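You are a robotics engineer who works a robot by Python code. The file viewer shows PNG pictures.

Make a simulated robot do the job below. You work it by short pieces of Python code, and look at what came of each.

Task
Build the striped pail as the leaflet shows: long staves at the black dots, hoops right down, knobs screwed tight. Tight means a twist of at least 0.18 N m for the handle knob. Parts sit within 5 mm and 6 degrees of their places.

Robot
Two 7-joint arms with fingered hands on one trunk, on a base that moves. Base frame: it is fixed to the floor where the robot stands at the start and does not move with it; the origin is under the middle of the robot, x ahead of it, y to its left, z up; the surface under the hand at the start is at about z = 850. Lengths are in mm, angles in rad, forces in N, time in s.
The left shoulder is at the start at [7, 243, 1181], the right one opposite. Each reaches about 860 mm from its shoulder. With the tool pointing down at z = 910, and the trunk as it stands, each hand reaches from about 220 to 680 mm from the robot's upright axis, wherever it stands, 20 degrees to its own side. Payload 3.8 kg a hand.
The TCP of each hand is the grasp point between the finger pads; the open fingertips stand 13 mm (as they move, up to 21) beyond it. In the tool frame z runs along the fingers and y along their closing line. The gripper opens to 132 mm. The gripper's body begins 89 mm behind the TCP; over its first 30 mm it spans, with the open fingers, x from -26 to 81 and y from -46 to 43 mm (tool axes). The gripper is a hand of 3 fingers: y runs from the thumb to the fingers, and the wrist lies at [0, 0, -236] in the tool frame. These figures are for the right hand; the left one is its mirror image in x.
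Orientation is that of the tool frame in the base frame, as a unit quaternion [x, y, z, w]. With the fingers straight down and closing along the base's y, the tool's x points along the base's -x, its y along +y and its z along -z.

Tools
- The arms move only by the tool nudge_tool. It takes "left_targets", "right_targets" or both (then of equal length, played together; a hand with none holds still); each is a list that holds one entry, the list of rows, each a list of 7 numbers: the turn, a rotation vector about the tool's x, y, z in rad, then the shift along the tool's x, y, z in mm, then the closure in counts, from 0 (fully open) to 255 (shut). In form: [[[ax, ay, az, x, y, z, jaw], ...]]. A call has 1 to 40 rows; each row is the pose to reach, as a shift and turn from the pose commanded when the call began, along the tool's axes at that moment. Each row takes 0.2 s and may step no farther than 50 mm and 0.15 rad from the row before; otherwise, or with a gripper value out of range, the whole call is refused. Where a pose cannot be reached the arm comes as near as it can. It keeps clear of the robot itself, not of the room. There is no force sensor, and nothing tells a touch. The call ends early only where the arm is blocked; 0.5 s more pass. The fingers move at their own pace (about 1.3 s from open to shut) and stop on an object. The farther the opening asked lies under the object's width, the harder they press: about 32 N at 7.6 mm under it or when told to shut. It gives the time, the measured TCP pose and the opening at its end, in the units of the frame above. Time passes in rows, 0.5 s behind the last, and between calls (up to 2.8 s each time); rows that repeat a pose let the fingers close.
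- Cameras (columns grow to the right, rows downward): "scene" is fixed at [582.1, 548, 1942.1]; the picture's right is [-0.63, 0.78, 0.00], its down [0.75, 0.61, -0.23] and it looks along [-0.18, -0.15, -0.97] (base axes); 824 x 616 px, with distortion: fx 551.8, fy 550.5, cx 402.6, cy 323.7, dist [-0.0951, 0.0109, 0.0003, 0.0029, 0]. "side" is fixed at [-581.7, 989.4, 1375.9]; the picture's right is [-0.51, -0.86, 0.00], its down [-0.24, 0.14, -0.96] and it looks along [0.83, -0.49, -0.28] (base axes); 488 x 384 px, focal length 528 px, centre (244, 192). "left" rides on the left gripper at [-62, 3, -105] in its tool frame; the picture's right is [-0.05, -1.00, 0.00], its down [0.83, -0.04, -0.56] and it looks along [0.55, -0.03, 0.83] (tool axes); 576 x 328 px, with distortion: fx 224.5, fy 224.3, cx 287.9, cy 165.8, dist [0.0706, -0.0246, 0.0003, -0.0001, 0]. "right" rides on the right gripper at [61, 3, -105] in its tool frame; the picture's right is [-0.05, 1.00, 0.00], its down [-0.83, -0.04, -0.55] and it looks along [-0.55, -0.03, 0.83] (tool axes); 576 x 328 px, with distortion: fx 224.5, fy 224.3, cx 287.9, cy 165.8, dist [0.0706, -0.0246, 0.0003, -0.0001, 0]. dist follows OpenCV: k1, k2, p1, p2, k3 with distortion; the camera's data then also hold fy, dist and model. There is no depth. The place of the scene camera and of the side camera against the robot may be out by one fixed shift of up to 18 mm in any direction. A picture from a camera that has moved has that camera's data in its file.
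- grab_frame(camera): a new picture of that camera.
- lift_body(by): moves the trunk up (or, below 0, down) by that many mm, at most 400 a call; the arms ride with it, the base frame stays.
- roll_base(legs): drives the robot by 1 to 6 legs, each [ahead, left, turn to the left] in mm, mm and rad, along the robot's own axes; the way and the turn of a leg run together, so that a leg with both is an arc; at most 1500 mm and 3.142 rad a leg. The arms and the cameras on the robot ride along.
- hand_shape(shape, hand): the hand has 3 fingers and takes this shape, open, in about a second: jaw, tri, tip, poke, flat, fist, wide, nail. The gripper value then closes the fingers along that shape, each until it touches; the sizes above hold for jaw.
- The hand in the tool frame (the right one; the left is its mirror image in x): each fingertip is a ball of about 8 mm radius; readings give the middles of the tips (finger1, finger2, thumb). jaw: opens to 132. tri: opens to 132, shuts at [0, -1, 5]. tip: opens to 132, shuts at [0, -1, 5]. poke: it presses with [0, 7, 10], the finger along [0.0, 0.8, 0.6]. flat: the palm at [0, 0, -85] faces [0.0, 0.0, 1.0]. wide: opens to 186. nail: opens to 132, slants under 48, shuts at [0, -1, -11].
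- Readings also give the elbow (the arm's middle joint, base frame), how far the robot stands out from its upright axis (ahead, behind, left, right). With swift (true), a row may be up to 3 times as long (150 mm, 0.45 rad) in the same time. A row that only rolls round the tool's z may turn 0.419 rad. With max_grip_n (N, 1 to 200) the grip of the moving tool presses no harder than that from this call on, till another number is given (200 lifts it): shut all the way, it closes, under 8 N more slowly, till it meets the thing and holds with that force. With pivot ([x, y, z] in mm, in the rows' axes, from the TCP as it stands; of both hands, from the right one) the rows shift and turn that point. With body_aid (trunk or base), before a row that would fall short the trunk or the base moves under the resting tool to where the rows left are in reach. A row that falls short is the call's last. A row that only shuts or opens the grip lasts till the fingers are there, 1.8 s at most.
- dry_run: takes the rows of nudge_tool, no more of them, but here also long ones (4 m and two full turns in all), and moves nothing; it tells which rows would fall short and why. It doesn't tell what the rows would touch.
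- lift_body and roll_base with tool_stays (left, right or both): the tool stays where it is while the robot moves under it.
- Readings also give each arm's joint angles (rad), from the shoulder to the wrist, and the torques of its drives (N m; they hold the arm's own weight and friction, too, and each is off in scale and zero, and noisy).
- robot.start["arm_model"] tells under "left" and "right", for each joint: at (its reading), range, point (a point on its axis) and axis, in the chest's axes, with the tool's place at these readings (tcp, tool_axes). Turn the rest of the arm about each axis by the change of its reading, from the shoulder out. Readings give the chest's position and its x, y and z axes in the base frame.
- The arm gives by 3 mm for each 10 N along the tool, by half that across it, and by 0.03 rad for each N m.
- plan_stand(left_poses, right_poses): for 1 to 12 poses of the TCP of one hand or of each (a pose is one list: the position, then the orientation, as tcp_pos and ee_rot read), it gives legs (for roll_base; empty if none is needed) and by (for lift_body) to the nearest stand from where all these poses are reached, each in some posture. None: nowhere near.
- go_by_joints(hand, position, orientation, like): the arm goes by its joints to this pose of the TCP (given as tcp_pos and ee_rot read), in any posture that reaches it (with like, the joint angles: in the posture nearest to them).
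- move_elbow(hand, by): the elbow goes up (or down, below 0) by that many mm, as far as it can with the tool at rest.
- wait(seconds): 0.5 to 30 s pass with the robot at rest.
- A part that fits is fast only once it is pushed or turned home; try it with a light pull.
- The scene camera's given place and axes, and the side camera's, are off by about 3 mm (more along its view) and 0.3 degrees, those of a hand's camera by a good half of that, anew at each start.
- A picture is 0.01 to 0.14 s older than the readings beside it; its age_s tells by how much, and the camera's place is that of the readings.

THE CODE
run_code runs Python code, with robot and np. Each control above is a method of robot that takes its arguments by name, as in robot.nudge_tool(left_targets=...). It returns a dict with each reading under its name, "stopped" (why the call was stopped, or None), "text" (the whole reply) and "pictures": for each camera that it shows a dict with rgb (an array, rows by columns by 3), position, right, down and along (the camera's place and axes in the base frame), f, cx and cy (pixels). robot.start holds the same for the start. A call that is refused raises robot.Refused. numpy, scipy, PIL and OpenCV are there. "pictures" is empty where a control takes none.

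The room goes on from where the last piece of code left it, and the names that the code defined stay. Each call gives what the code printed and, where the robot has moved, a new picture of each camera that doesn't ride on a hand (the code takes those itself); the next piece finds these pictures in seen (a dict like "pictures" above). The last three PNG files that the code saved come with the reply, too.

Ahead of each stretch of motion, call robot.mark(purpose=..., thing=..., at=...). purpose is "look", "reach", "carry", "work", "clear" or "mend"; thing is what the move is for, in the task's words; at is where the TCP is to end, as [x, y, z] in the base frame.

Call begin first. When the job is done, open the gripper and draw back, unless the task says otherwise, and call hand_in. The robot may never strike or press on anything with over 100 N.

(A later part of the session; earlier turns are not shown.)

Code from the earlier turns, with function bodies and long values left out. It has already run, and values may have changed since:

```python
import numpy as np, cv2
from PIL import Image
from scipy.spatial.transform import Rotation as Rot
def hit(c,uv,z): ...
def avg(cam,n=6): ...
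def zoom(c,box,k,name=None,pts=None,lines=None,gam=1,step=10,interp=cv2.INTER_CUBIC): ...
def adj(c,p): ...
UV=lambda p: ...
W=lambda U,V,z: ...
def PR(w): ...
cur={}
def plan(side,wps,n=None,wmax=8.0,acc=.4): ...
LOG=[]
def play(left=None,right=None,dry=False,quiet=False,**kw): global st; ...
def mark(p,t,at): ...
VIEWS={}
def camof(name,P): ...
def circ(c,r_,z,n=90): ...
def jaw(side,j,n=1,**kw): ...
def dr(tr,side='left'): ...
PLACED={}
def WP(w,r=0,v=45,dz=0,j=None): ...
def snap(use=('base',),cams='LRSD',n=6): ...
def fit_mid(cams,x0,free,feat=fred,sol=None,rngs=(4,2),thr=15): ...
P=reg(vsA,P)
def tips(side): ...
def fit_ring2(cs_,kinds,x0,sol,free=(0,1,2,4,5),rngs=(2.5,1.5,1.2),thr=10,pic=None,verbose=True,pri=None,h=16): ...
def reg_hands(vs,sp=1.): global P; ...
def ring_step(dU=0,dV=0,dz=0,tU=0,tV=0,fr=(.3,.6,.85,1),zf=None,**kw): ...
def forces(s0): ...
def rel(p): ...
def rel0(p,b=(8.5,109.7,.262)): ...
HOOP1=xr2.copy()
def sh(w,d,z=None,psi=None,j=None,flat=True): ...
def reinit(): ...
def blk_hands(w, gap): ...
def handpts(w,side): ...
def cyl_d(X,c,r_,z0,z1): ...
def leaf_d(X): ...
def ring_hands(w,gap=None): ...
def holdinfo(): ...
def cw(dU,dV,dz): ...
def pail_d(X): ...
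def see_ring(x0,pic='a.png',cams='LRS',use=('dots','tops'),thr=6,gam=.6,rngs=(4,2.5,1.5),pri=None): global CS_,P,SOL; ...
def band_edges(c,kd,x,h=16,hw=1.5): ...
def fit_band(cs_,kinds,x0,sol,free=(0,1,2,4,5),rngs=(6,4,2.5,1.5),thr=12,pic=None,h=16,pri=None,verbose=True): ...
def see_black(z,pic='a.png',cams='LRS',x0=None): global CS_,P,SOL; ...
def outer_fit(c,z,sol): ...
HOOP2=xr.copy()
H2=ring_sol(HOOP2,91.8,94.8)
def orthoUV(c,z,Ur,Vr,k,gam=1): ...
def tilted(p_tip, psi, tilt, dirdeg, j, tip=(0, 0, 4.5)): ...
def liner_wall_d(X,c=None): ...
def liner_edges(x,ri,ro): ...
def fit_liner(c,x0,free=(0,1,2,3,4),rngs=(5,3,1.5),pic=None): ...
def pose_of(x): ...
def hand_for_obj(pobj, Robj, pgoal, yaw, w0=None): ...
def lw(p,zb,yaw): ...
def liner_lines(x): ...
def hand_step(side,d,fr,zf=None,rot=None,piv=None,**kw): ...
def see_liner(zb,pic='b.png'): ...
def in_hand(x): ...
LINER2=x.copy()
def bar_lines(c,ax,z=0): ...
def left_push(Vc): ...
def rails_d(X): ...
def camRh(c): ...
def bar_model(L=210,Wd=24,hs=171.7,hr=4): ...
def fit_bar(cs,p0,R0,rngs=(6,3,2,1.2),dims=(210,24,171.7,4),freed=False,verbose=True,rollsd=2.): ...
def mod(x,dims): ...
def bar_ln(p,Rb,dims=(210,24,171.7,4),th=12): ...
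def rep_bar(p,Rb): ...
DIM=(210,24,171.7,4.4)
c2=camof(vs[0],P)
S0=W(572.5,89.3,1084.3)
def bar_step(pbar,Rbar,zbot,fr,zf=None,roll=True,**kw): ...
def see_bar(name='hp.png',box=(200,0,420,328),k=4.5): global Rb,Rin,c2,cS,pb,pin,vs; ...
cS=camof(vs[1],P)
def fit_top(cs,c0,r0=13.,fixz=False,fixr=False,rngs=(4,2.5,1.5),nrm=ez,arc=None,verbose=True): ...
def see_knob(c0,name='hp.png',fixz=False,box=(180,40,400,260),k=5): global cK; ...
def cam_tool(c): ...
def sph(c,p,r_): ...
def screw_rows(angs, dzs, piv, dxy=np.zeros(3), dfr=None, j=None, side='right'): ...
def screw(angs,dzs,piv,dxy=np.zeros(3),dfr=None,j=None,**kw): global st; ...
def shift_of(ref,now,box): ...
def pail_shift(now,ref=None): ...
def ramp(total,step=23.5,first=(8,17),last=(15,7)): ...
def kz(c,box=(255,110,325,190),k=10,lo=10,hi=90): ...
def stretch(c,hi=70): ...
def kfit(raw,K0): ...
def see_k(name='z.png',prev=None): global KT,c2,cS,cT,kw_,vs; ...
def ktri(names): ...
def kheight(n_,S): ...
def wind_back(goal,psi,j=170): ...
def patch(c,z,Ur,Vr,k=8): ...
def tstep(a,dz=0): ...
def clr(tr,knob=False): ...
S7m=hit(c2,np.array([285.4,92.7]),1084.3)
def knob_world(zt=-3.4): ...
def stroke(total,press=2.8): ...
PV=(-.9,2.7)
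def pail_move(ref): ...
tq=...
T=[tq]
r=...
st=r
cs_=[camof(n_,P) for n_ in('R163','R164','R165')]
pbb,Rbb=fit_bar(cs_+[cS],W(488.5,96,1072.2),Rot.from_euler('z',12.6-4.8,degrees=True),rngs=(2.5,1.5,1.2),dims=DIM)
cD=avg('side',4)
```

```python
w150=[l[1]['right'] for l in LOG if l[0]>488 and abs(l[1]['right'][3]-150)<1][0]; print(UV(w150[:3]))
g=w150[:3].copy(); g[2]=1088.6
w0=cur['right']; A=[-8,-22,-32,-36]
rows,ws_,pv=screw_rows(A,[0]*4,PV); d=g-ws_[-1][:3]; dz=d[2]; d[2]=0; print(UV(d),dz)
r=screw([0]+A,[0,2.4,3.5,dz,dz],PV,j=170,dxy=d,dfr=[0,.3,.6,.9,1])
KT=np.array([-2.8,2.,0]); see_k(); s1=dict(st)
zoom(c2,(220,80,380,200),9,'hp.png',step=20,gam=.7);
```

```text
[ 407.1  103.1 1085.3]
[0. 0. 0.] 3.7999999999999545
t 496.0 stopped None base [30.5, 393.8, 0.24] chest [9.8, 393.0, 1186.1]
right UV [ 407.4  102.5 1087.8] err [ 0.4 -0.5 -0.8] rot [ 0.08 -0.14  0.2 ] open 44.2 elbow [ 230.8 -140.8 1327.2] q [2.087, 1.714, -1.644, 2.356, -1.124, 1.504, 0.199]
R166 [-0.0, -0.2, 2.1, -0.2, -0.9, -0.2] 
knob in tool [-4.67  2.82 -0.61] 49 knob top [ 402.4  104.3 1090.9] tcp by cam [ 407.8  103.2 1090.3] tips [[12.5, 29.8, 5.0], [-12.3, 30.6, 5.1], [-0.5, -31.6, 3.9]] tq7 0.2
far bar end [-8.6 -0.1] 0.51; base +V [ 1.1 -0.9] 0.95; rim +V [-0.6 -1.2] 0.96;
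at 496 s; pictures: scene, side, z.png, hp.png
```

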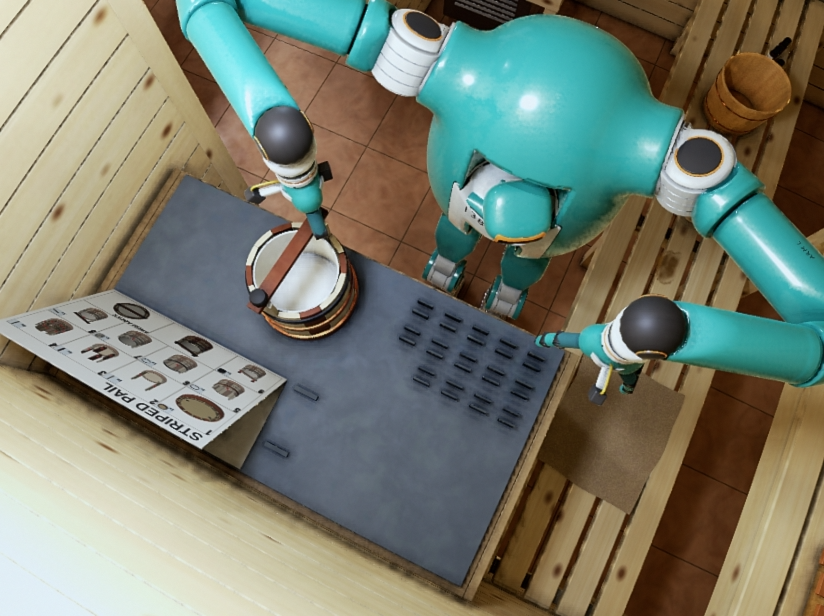

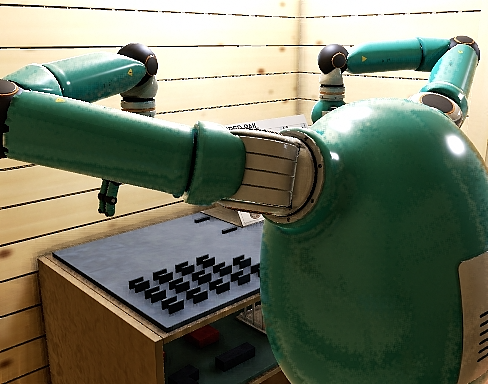

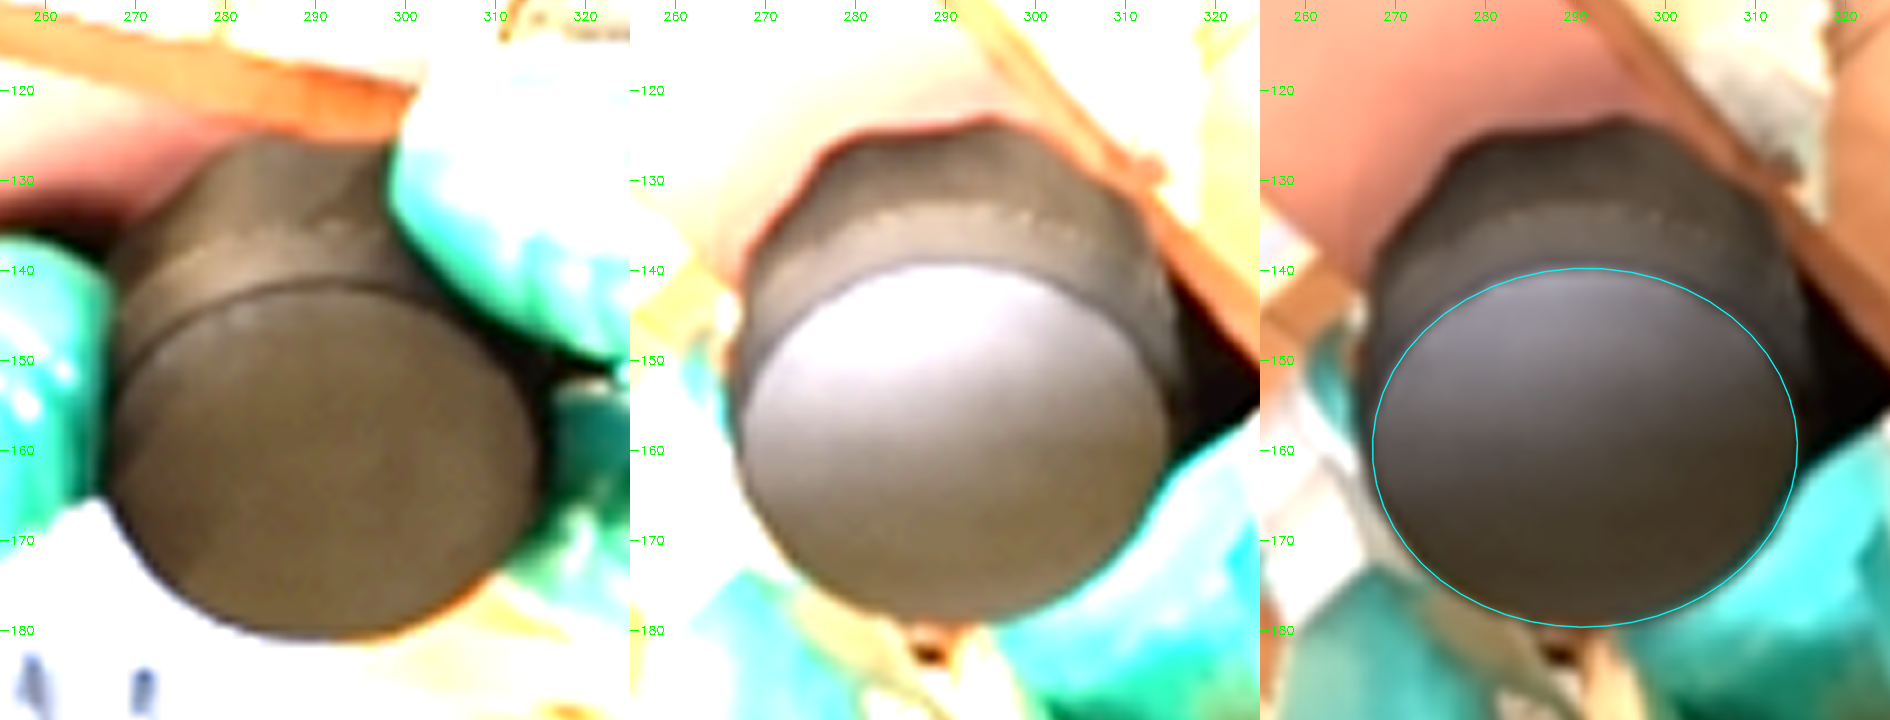

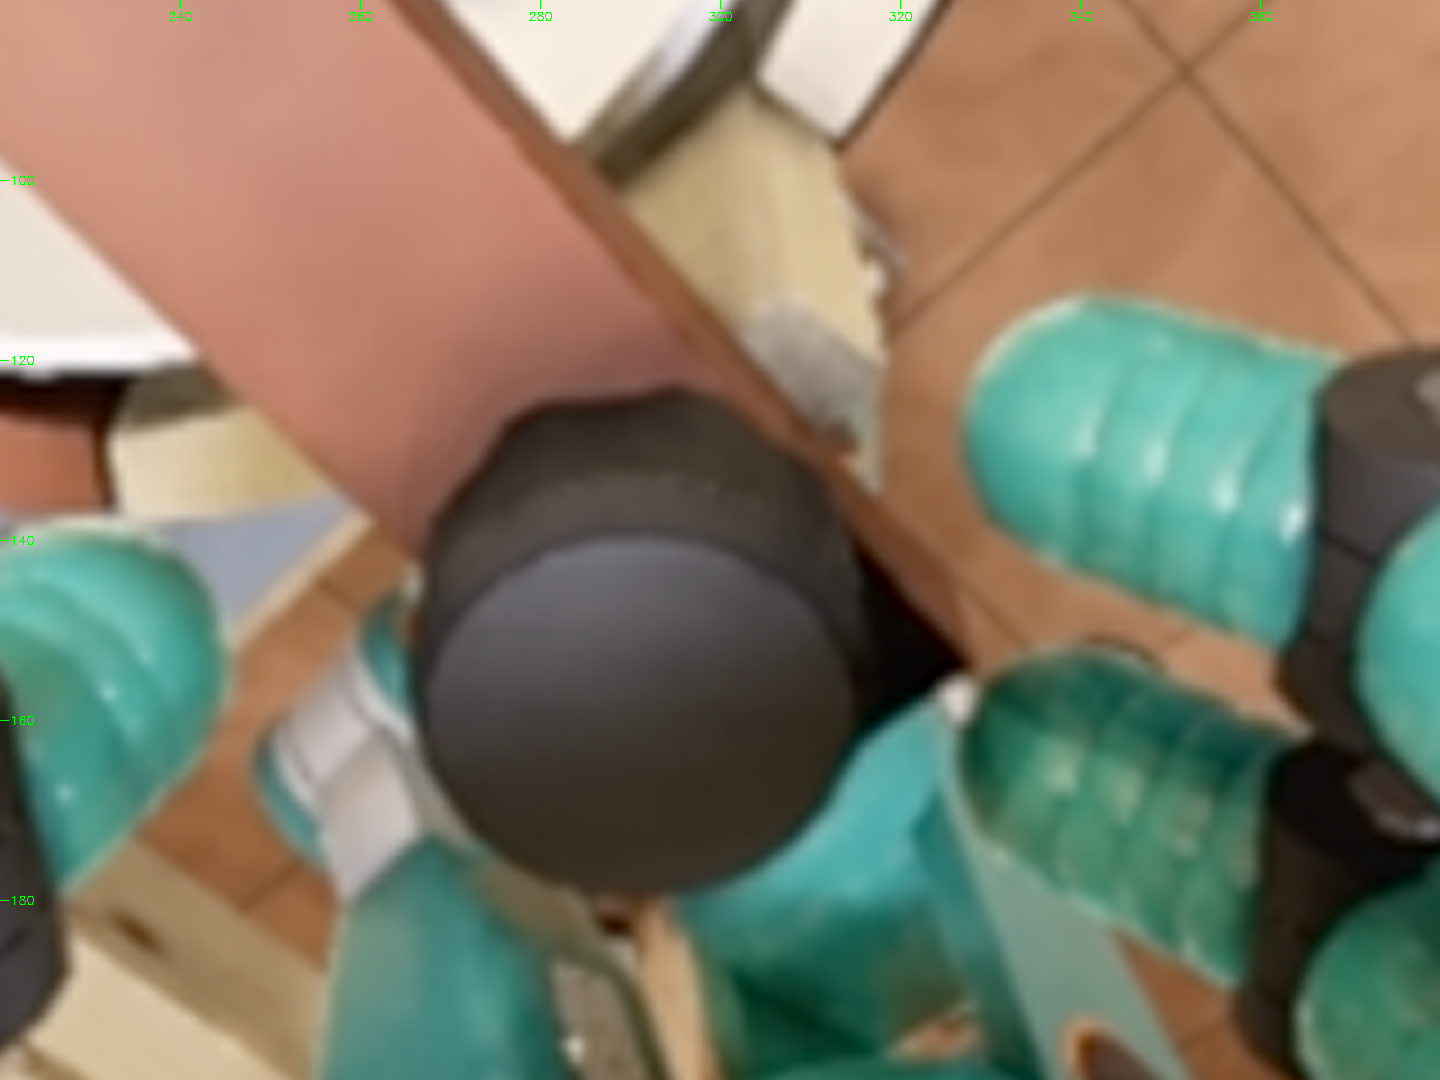

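```python
Rr=PR(cur['right']); PV=(-1.3,2.3)
r=screw([0,0],[0,0],PV,dxy=Rr.apply([-1.7,.4,0]),j=[185,255],max_grip_n=25); print(r['right_joint torques'][6])
for i in range(5):
    tq,m=tstep(10,-1.5 if i==0 else 0)
    if tq>.5 or not(np.abs(m[1:]).max()<2.) or not(np.abs(m[0]).max()<4.5): break
T=[tq]
for i in range(2):
    r=robot.wait(seconds=.5); T.append(r['right_joint torques'][6])
st=r; print(T,np.mean(T)); see_k()
```

```text
t 497.7 stopped None base [30.5, 393.8, 0.24] chest [9.9, 392.9, 1186.1]
right UV [ 404.7  103.6 1087.4] err [-0.8 -0.5 -1.2] rot [ 0.22 -0.06 -0.02] open 21.2 elbow [ 228.8 -141.3 1331. ] q [2.089, 1.716, -1.642, 2.363, -1.124, 1.504, 0.208]
0.2
psi 140.0 tq7 0.34 lag 0.12 F [ 0.5  0.6 -1.8] moves [[-0.3, -0.2], [0.2, -0.2], [0.1, -0.4]] [[11.4, 16.2, 3.9], [-11.3, 17.9, 4.6], [-0.3, -18.5, 2.6]] None
psi 130.0 tq7 0.36 lag 0.46 F [ 0.9  0.3 -2.3] moves [[-0.4, -0.3], [0.2, -0.3], [0.2, -0.4]] [[11.4, 16.2, 3.9], [-11.3, 17.9, 4.6], [-0.3, -18.5, 2.6]] None
psi 120.0 tq7 0.36 lag 0.41 F [-0.1  1.1  1.5] moves [[-0.4, 0.0], [0.2, -0.2], [0.1, -0.3]] [[11.4, 16.2, 3.9], [-11.3, 17.9, 4.6], [-0.3, -18.5, 2.6]] None
psi 110.0 tq7 0.47 lag 0.52 F [0.5 0.1 1.2] moves [[-0.5, -0.2], [0.2, -0.1], [0.1, -0.3]] [[11.4, 16.2, 3.9], [-11.3, 17.9, 4.6], [-0.3, -18.5, 2.6]] None
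psi 100.0 tq7 0.61 lag 0.46 F [0.9 0.3 1.8] moves [[-0.4, -0.1], [0.3, -0.2], [0.1, -0.1]] [[12.3, 15.2, 3.2], [-11.4, 17.9, 5.1], [-0.3, -18.5, 2.6]] None
[0.61, 0.56, 0.55] 0.5733333333333334
R167 [-0.7, -0.6, 2.1, 0.5, 0.2, 0.1] 
knob in tool [-4.54  2.25  0.22] 49 knob top [ 402.5  106.9 1088.6] tcp by cam [ 404.6  102.3 1088.9] tips [[12.3, 15.2, 3.2], [-11.7, 17.0, 4.9], [-0.3, -18.5, 2.6]] tq7 0.55
far bar end [ 8.  -1.8] 0.56; base +V [ 1.1 -0.7] 0.96; rim +V [-0.1 -0.6] 0.98;
at 503 s; pictures: scene, side, z.png
```

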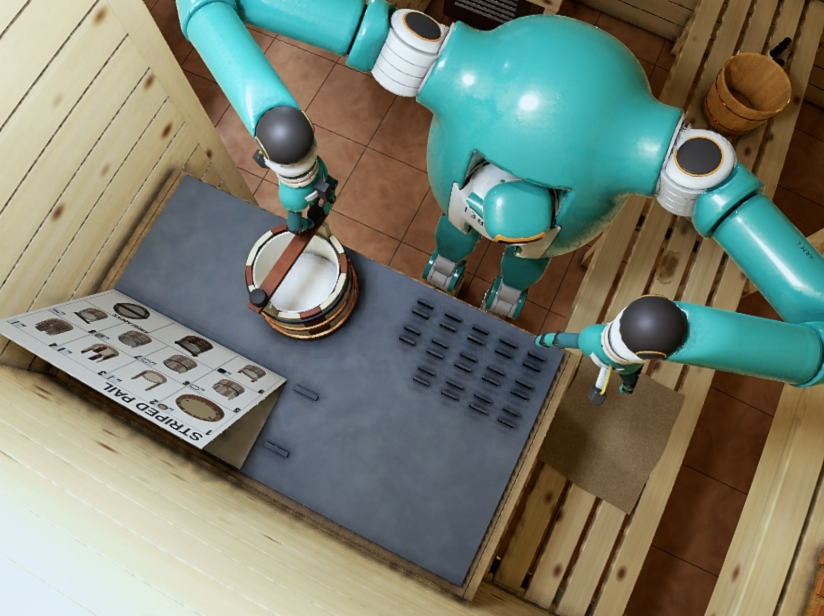

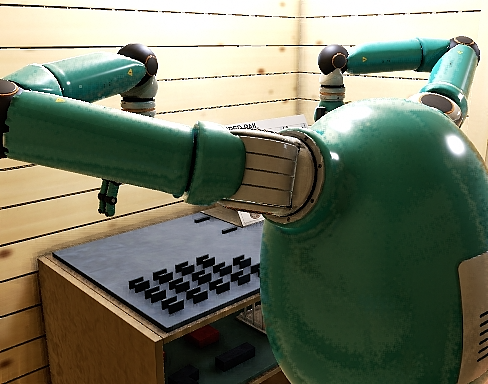

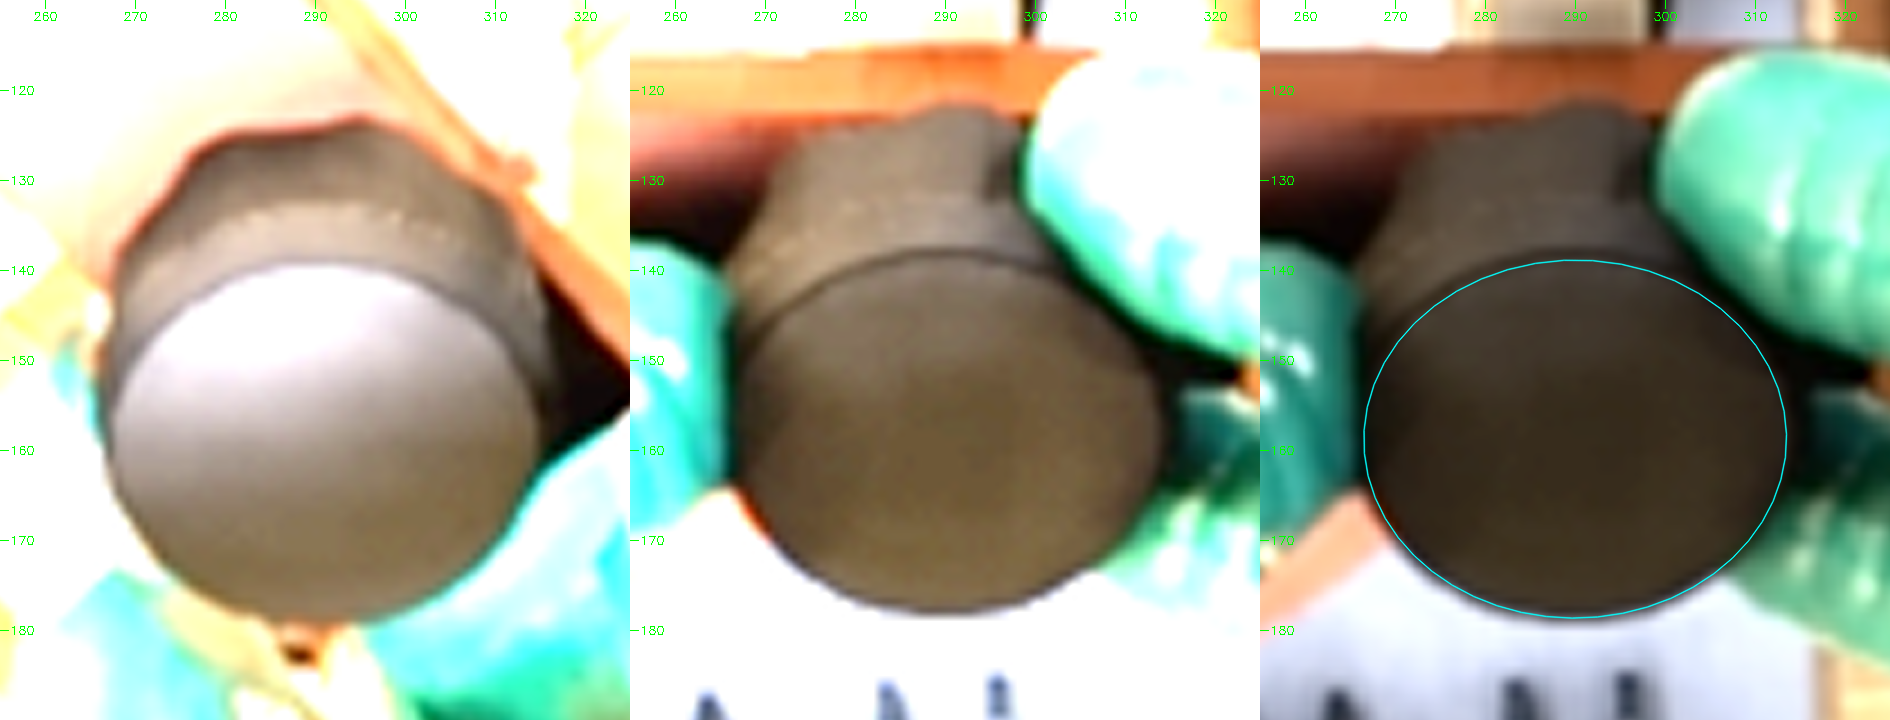

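```python
tq,m=tstep(5,-1.0)
T=[tq]
r=robot.wait(seconds=.5); T.append(r['right_joint torques'][6]); st=r
print(T,np.mean(T)); see_k()
```

```text
psi 95.0 tq7 0.63 lag 0.91 F [ 2.4  1.  -6.4] moves [[-0.5, -0.1], [0.2, -0.1], [0.1, -0.2]] [[12.3, 15.2, 3.2], [-11.4, 18.3, 5.4], [-0.3, -18.5, 2.6]] None
[0.63, 0.62] 0.625
R168 [-0.8, -1.1, 2.2, 0.6, -0.3, 0.2] 
knob in tool [-4.71  2.29 -0.05] 49 knob top [ 402.4  107.  1088.3] tcp by cam [ 404.1  102.  1088.2] tips [[12.3, 15.2, 3.2], [-11.4, 18.3, 5.4], [-0.3, -18.5, 2.6]] tq7 0.62
far bar end [ 9.  -1.2] 0.55; base +V [ 1.1 -0.8] 0.95; rim +V [-0.1 -0.7] 0.98;
at 505 s; pictures: scene, side, z.png
```

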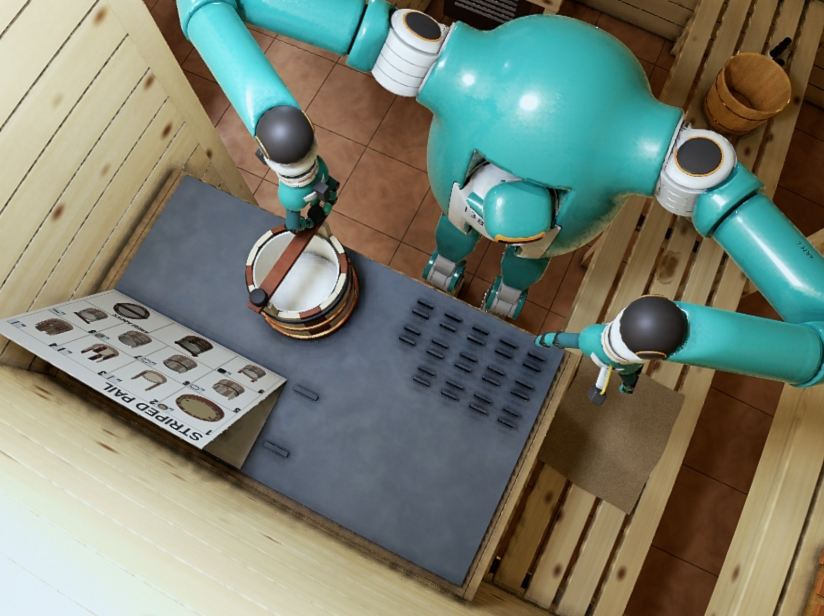

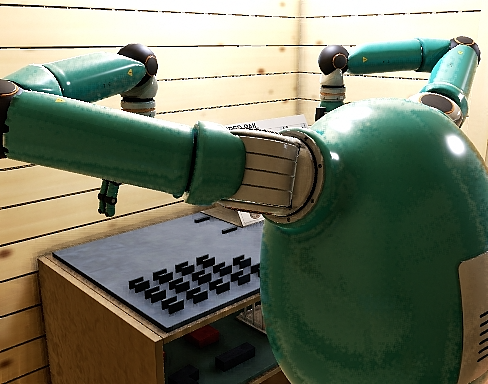

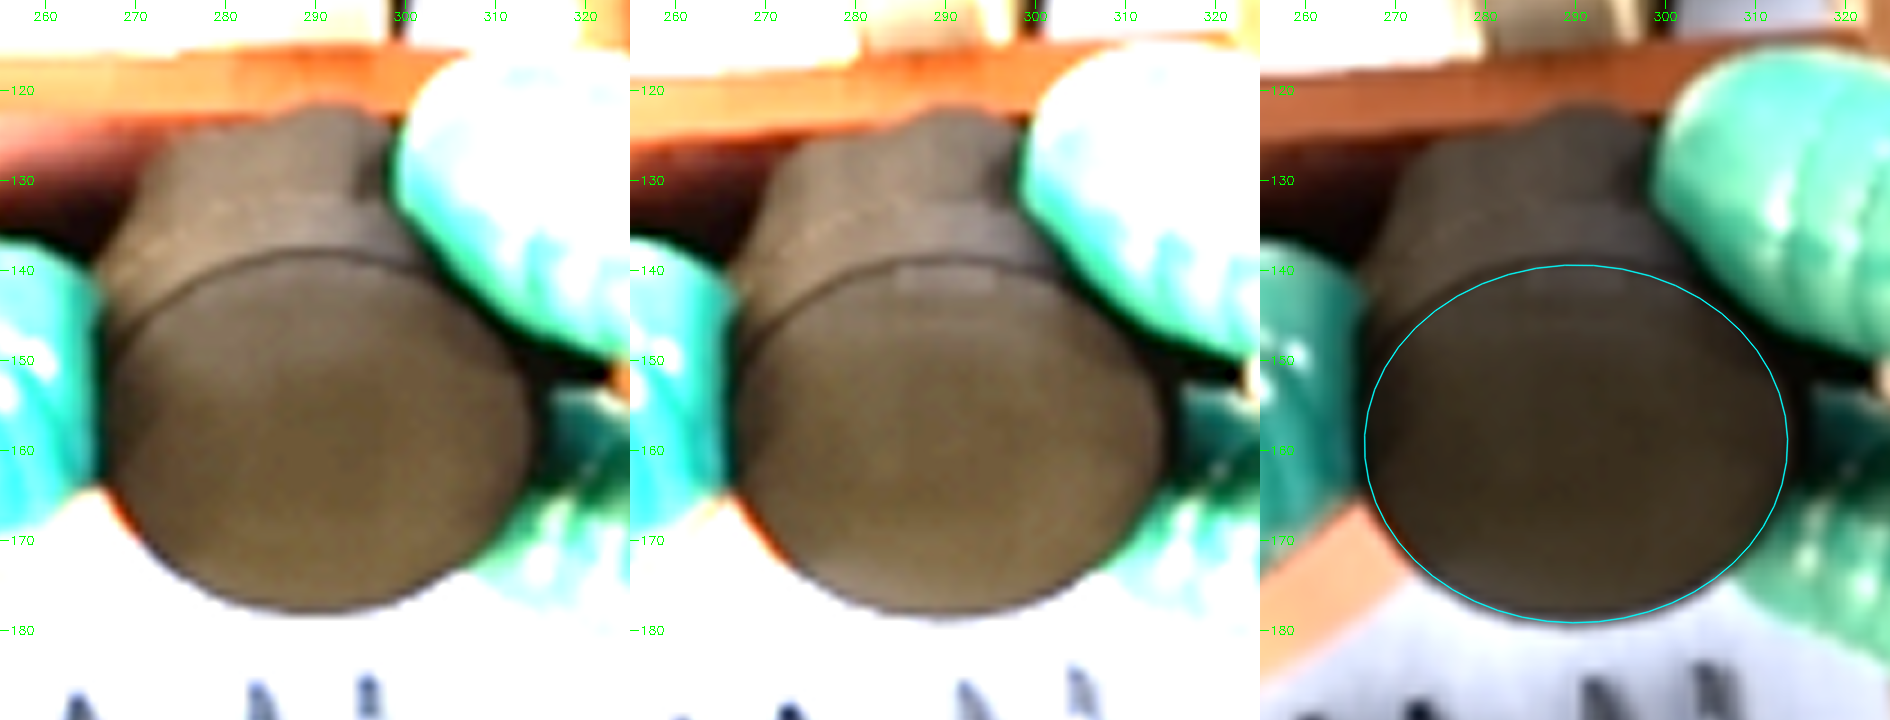

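```python
wf=np.r_[W(455,-85,1150),100,0,0,0]
mark('clear','handle knob',wf)
r=jaw('right',168,quiet=True); print(r['right_opening'],r['right_joint torques'][6])
w0=cur['right'].copy(); a=w0.copy(); a[2]=1130
tr=plan('right',[WP(a,r=15,v=22),WP(wf,v=42)])
print(len(tr),dr(tr,'right'))
print(min((np.minimum(cyl_d(handpts(w,'right')[0],S7m,14,1072,1091),pail_d(handpts(w,'right')[0]))-handpts(w,'right')[1]).min() for w in tr[2:]))
r=play(right=tr)
vs=snap(('tops',),'RS',12); reg_hands([vs[0]],sp=1.5); c2=camof(vs[0],P)
cSn=adj(avg('scene',8),np.array([P['cS%d'%i] for i in range(6)]))
zoom(cSn,(225,190,375,350),8,'hp.png',step=20); zoom(c2,(130,40,450,328),4.5,'z.png',step=20);
```

```text
46.5 0.15
9 every row is in reach
25.343893744654174
9 rows
t 508.6 stopped None base [30.5, 393.8, 0.24] chest [10.7, 393.0, 1185.1]
right UV [ 453.3  -85.  1150.8] err [-1.7 -0.4  0.8] rot [ 0.37 -0.46 -0.18] open 131.6 elbow [ 172.1 -158.  1306.2] q [2.042, 1.916, -1.609, 1.826, -1.204, 1.792, 0.403]
R169 [1.4, -1.6, 3.4, -1.6, -0.3, -0.4]
at 509 s; pictures: scene, side, hp.png, z.png
```

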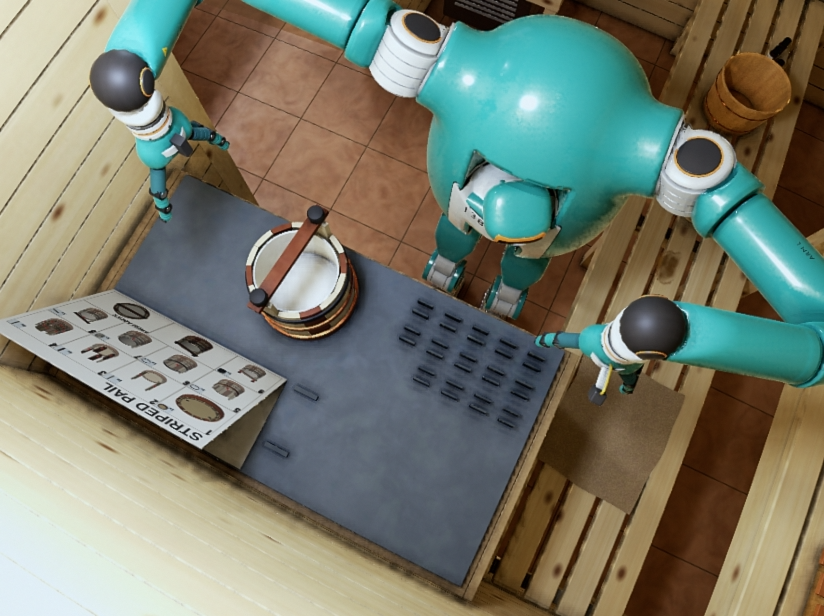

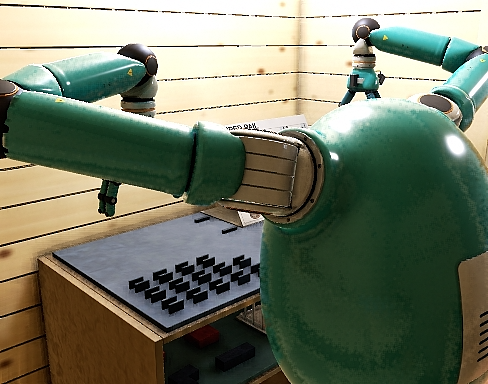

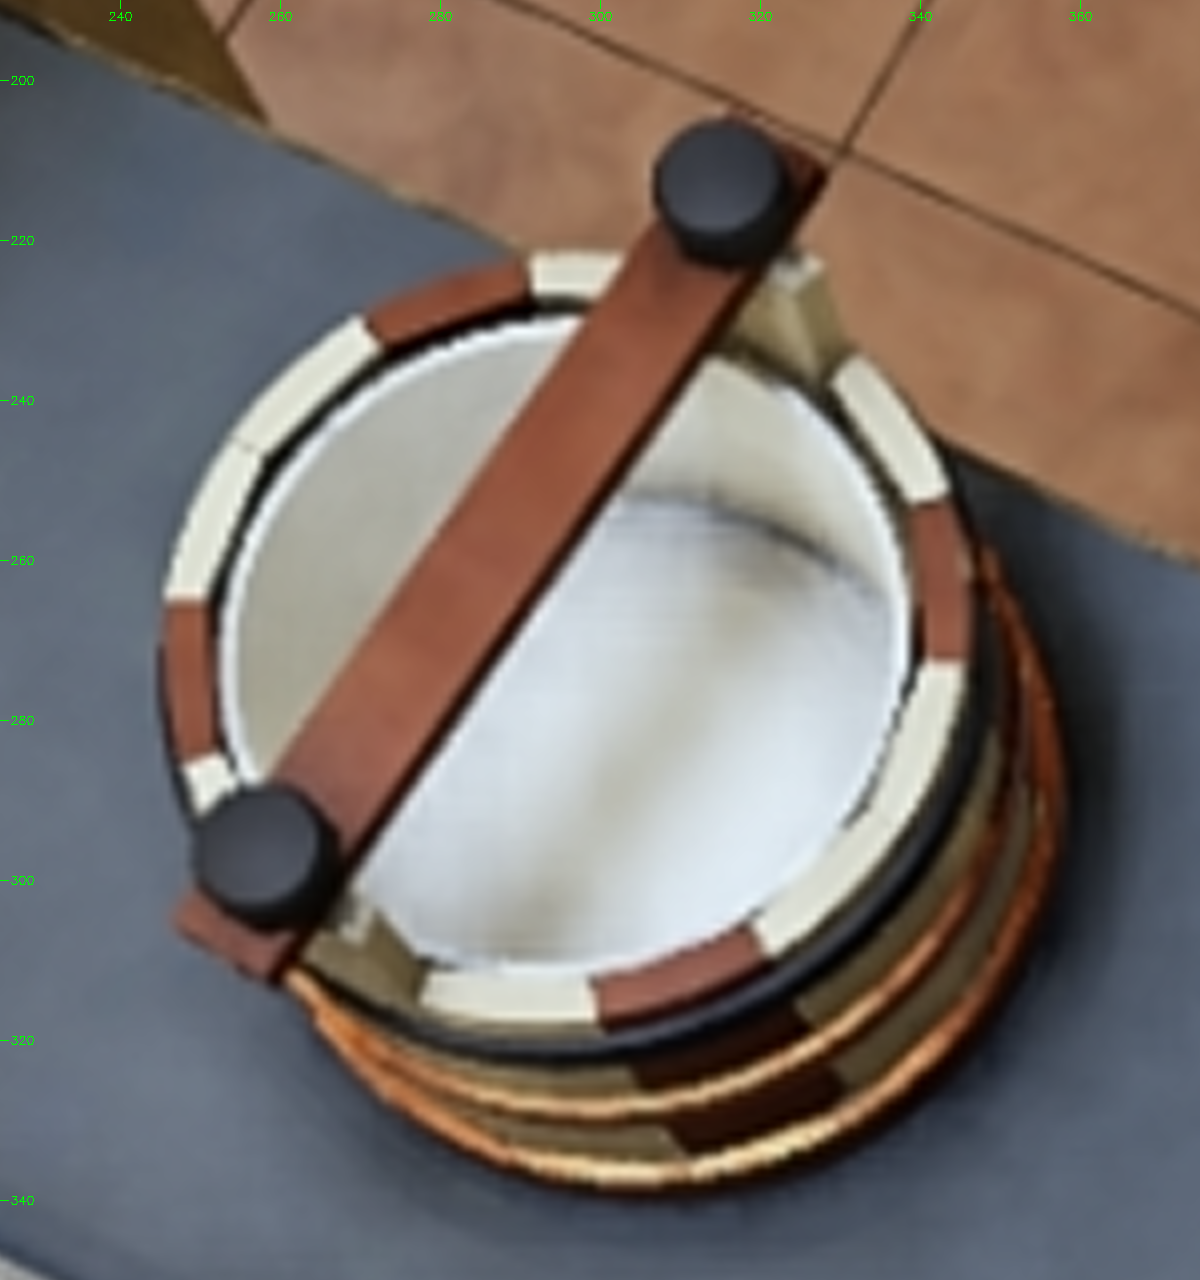

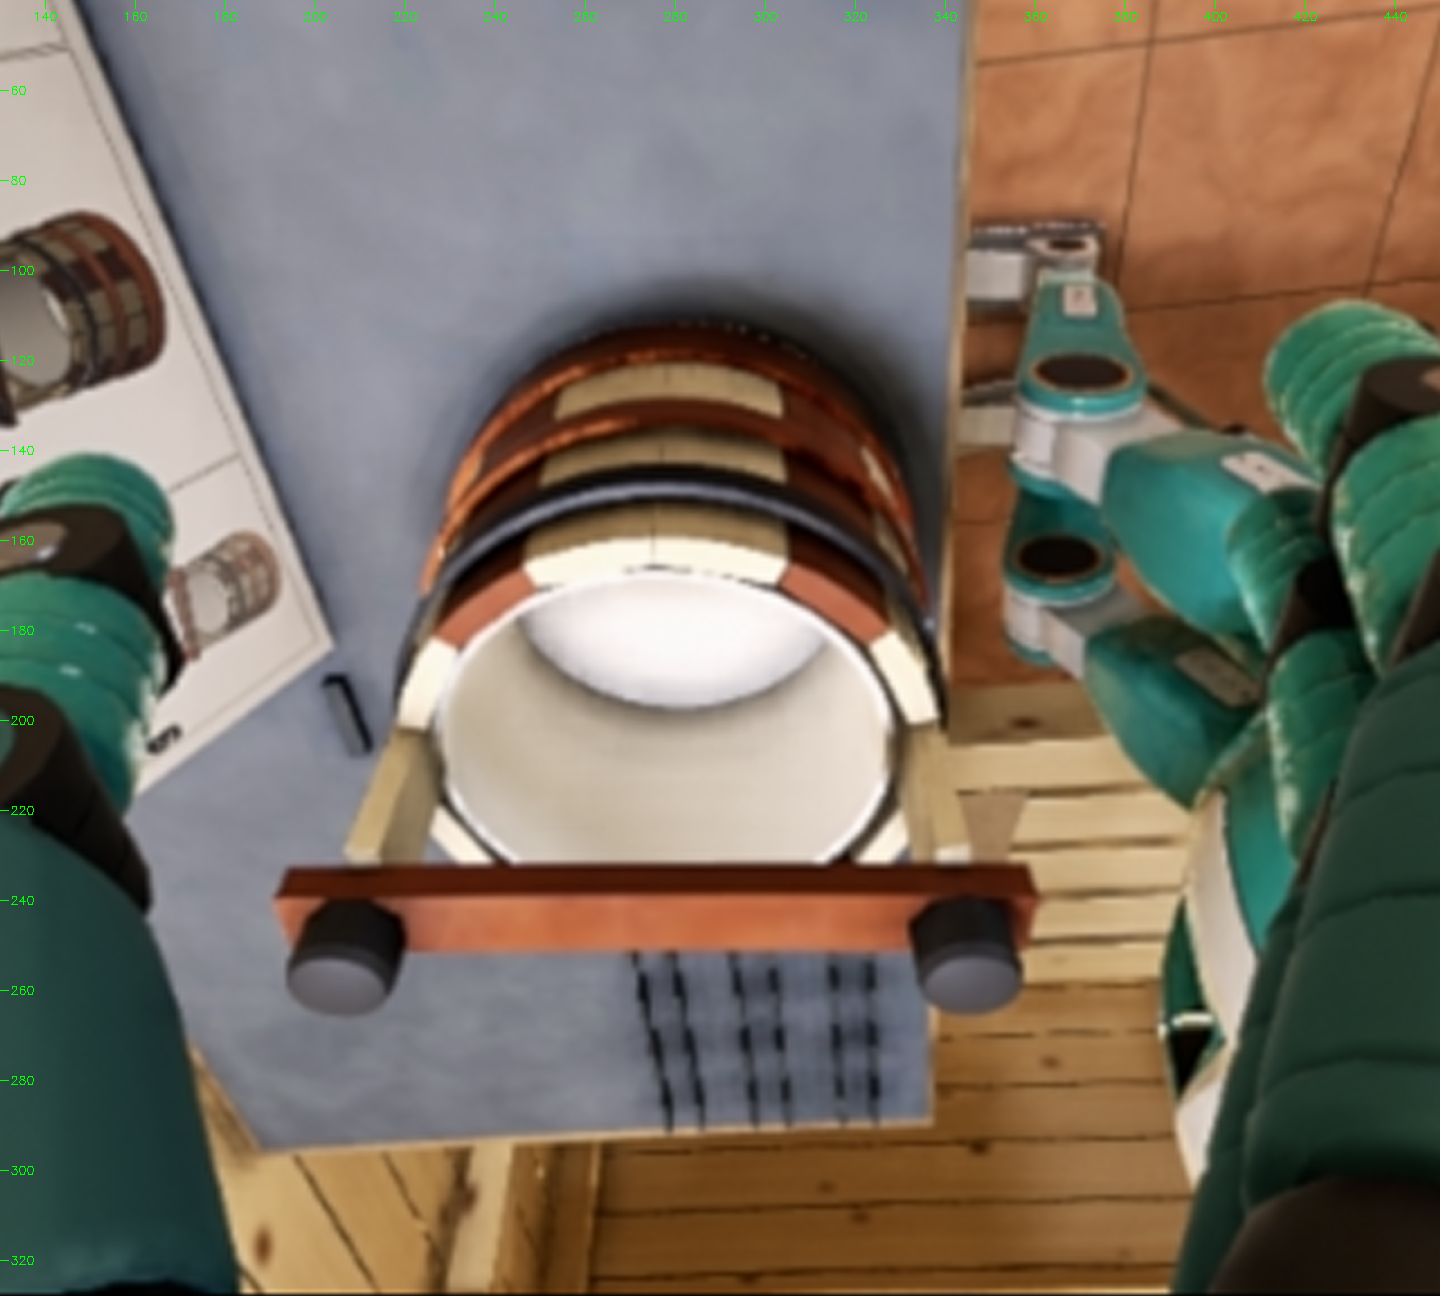

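```python
print(HOOP1,HOOP2,LINER2)
for S_ in(S0,S7m): fit_top([c2,cSn],np.r_[S_[:2],1090.5],12.8,fixr=True,rngs=(2.5,1.5,1.2))
pbb,Rbb=fit_bar([c2,cSn],W(488.3,96,1072.2),Rot.from_euler('z',12.6-4.8,degrees=True),rngs=(2,1.5,1.2),dims=DIM); rep_bar(pbb,Rbb)
ref=camof('S122',P)
ga=cv2.cvtColor(ref['rgb'],cv2.COLOR_RGB2GRAY); gb=cv2.cvtColor(cSn['rgb'],cv2.COLOR_RGB2GRAY)
d=dict(ref); d['rgb']=np.dstack([ga,gb,gb])
zoom(d,(235,195,370,345),9,'hp.png',step=20);
```

```text
[455.054 200.412 948.97   95.5    -0.456  -0.288] [454.407 200.967 994.236  93.3    -0.153  -0.048] [ 454.942  201.299 1007.338    0.039    0.04    74.      77.   ]
top [ 572.5   89.1 1091.3] r 12.8 n [48, 48] res 0.2
top [ 403.1  104.1 1091.2] r 12.8 n [48, 48] res 0.11
n [146, 145] med res 0.08 dims [210.   24.  171.7   4.4]
bar top centre [ 488.1   95.3 1072.6] dir -4.97 pitch -0.1 roll 1.36 holes(bottom) [array([ 573.6,   88.2, 1060.5]), array([ 402.6,  103. , 1060.8])]
 in tool [-181.42  -25.34   79.28] [ 0.038 -0.999  0.011] [-0.999 -0.038 -0.018]
at 509 s; pictures: hp.png
```

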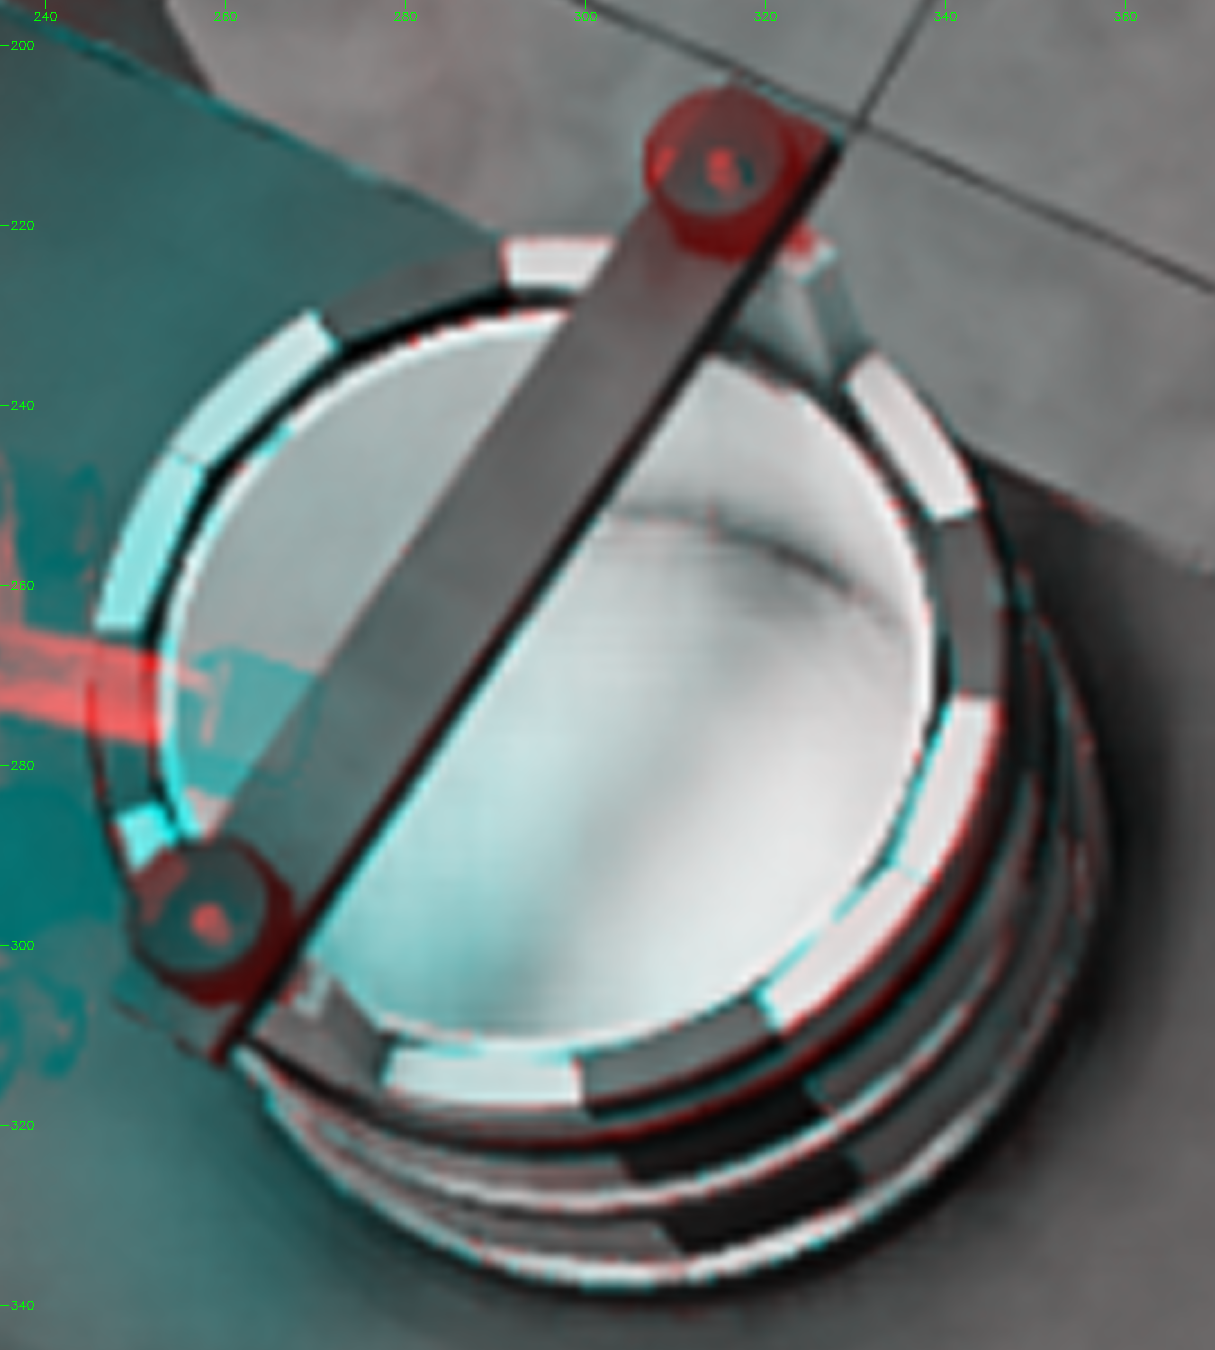

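```python
solb=list(PLACED.values())
print('before knobs'); 
try:
    fit_band([camof('S116',P)] if 'S116' in VIEWS else [ref],'S',HOOP2,solb,free=(0,1,2))
except Exception as e: print(e)
print('now')
xb=fit_band([cSn,c2],'SR',HOOP2,solb,rngs=(3,2,1.5),pic='z.png')
for cc in([ref],[cSn]): fit_mid(cc,HOOP1,[0,1,2],sol=solb+H2,rngs=(2,1.5))
try: fit_mid([cSn,c2],HOOP1,[0,1,2,4,5],sol=solb+H2,rngs=(3,2))
except Exception as e: print(e)
for cc in(ref,cSn,c2):
    try: fit_liner(cc,LINER2,free=(0,1),rngs=(2,1.5))
    except Exception as e: print(e)
ln=[circ(HOOP1,96.5,933,120),circ(HOOP1,96.5,949,120),circ(HOOP2,94.3,978,120),circ(HOOP2,94.3,994,120)]
i1=zoom(c2,(215,100,350,215),8,step=20,gam=.7,lines=ln); i2=zoom(c2,(215,100,350,215),8,step=20,gam=.7)
Image.fromarray(np.vstack([i1,i2])).save('hp.png')
```

```text
before knobs
S ring off [2.7 4.8] bottom 996.1 r 93.3 tilt U,V [-0.16 -0.01] bias [-0.84  0.  ] [('S', 101, 0.14)]
now
SR ring off [-1.2 -2. ] bottom 978.2 r 93.3 tilt U,V [-3.52  4.76] bias [-0.02  0.8 ] [('S', 41, 0.2), ('R', 23, 0.14)]
[455.05 200.41 948.97  95.5   -0.46  -0.29] [487.8  96.3 949. ] [(0, None)]
[455.05 200.41 948.97  95.5   -0.46  -0.29] [487.8  96.3 949. ] [(0, None)]
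[454.54 200.44 936.77  95.5   -2.58   1.26] [487.3  96.5 936.8] [(0, None), (16, 0.04)]
liner [ 488.7   96.5 1007.3] tilt U,V [0.05 0.03] [74. 77.] 253 0.16
liner [ 489.1   96.6 1007.3] tilt U,V [0.05 0.03] [74. 77.] 262 0.16
liner [ 489.    95.1 1007.3] tilt U,V [0.05 0.03] [74. 77.] 237 0.16
at 509 s; pictures: z.png, hp.png
```

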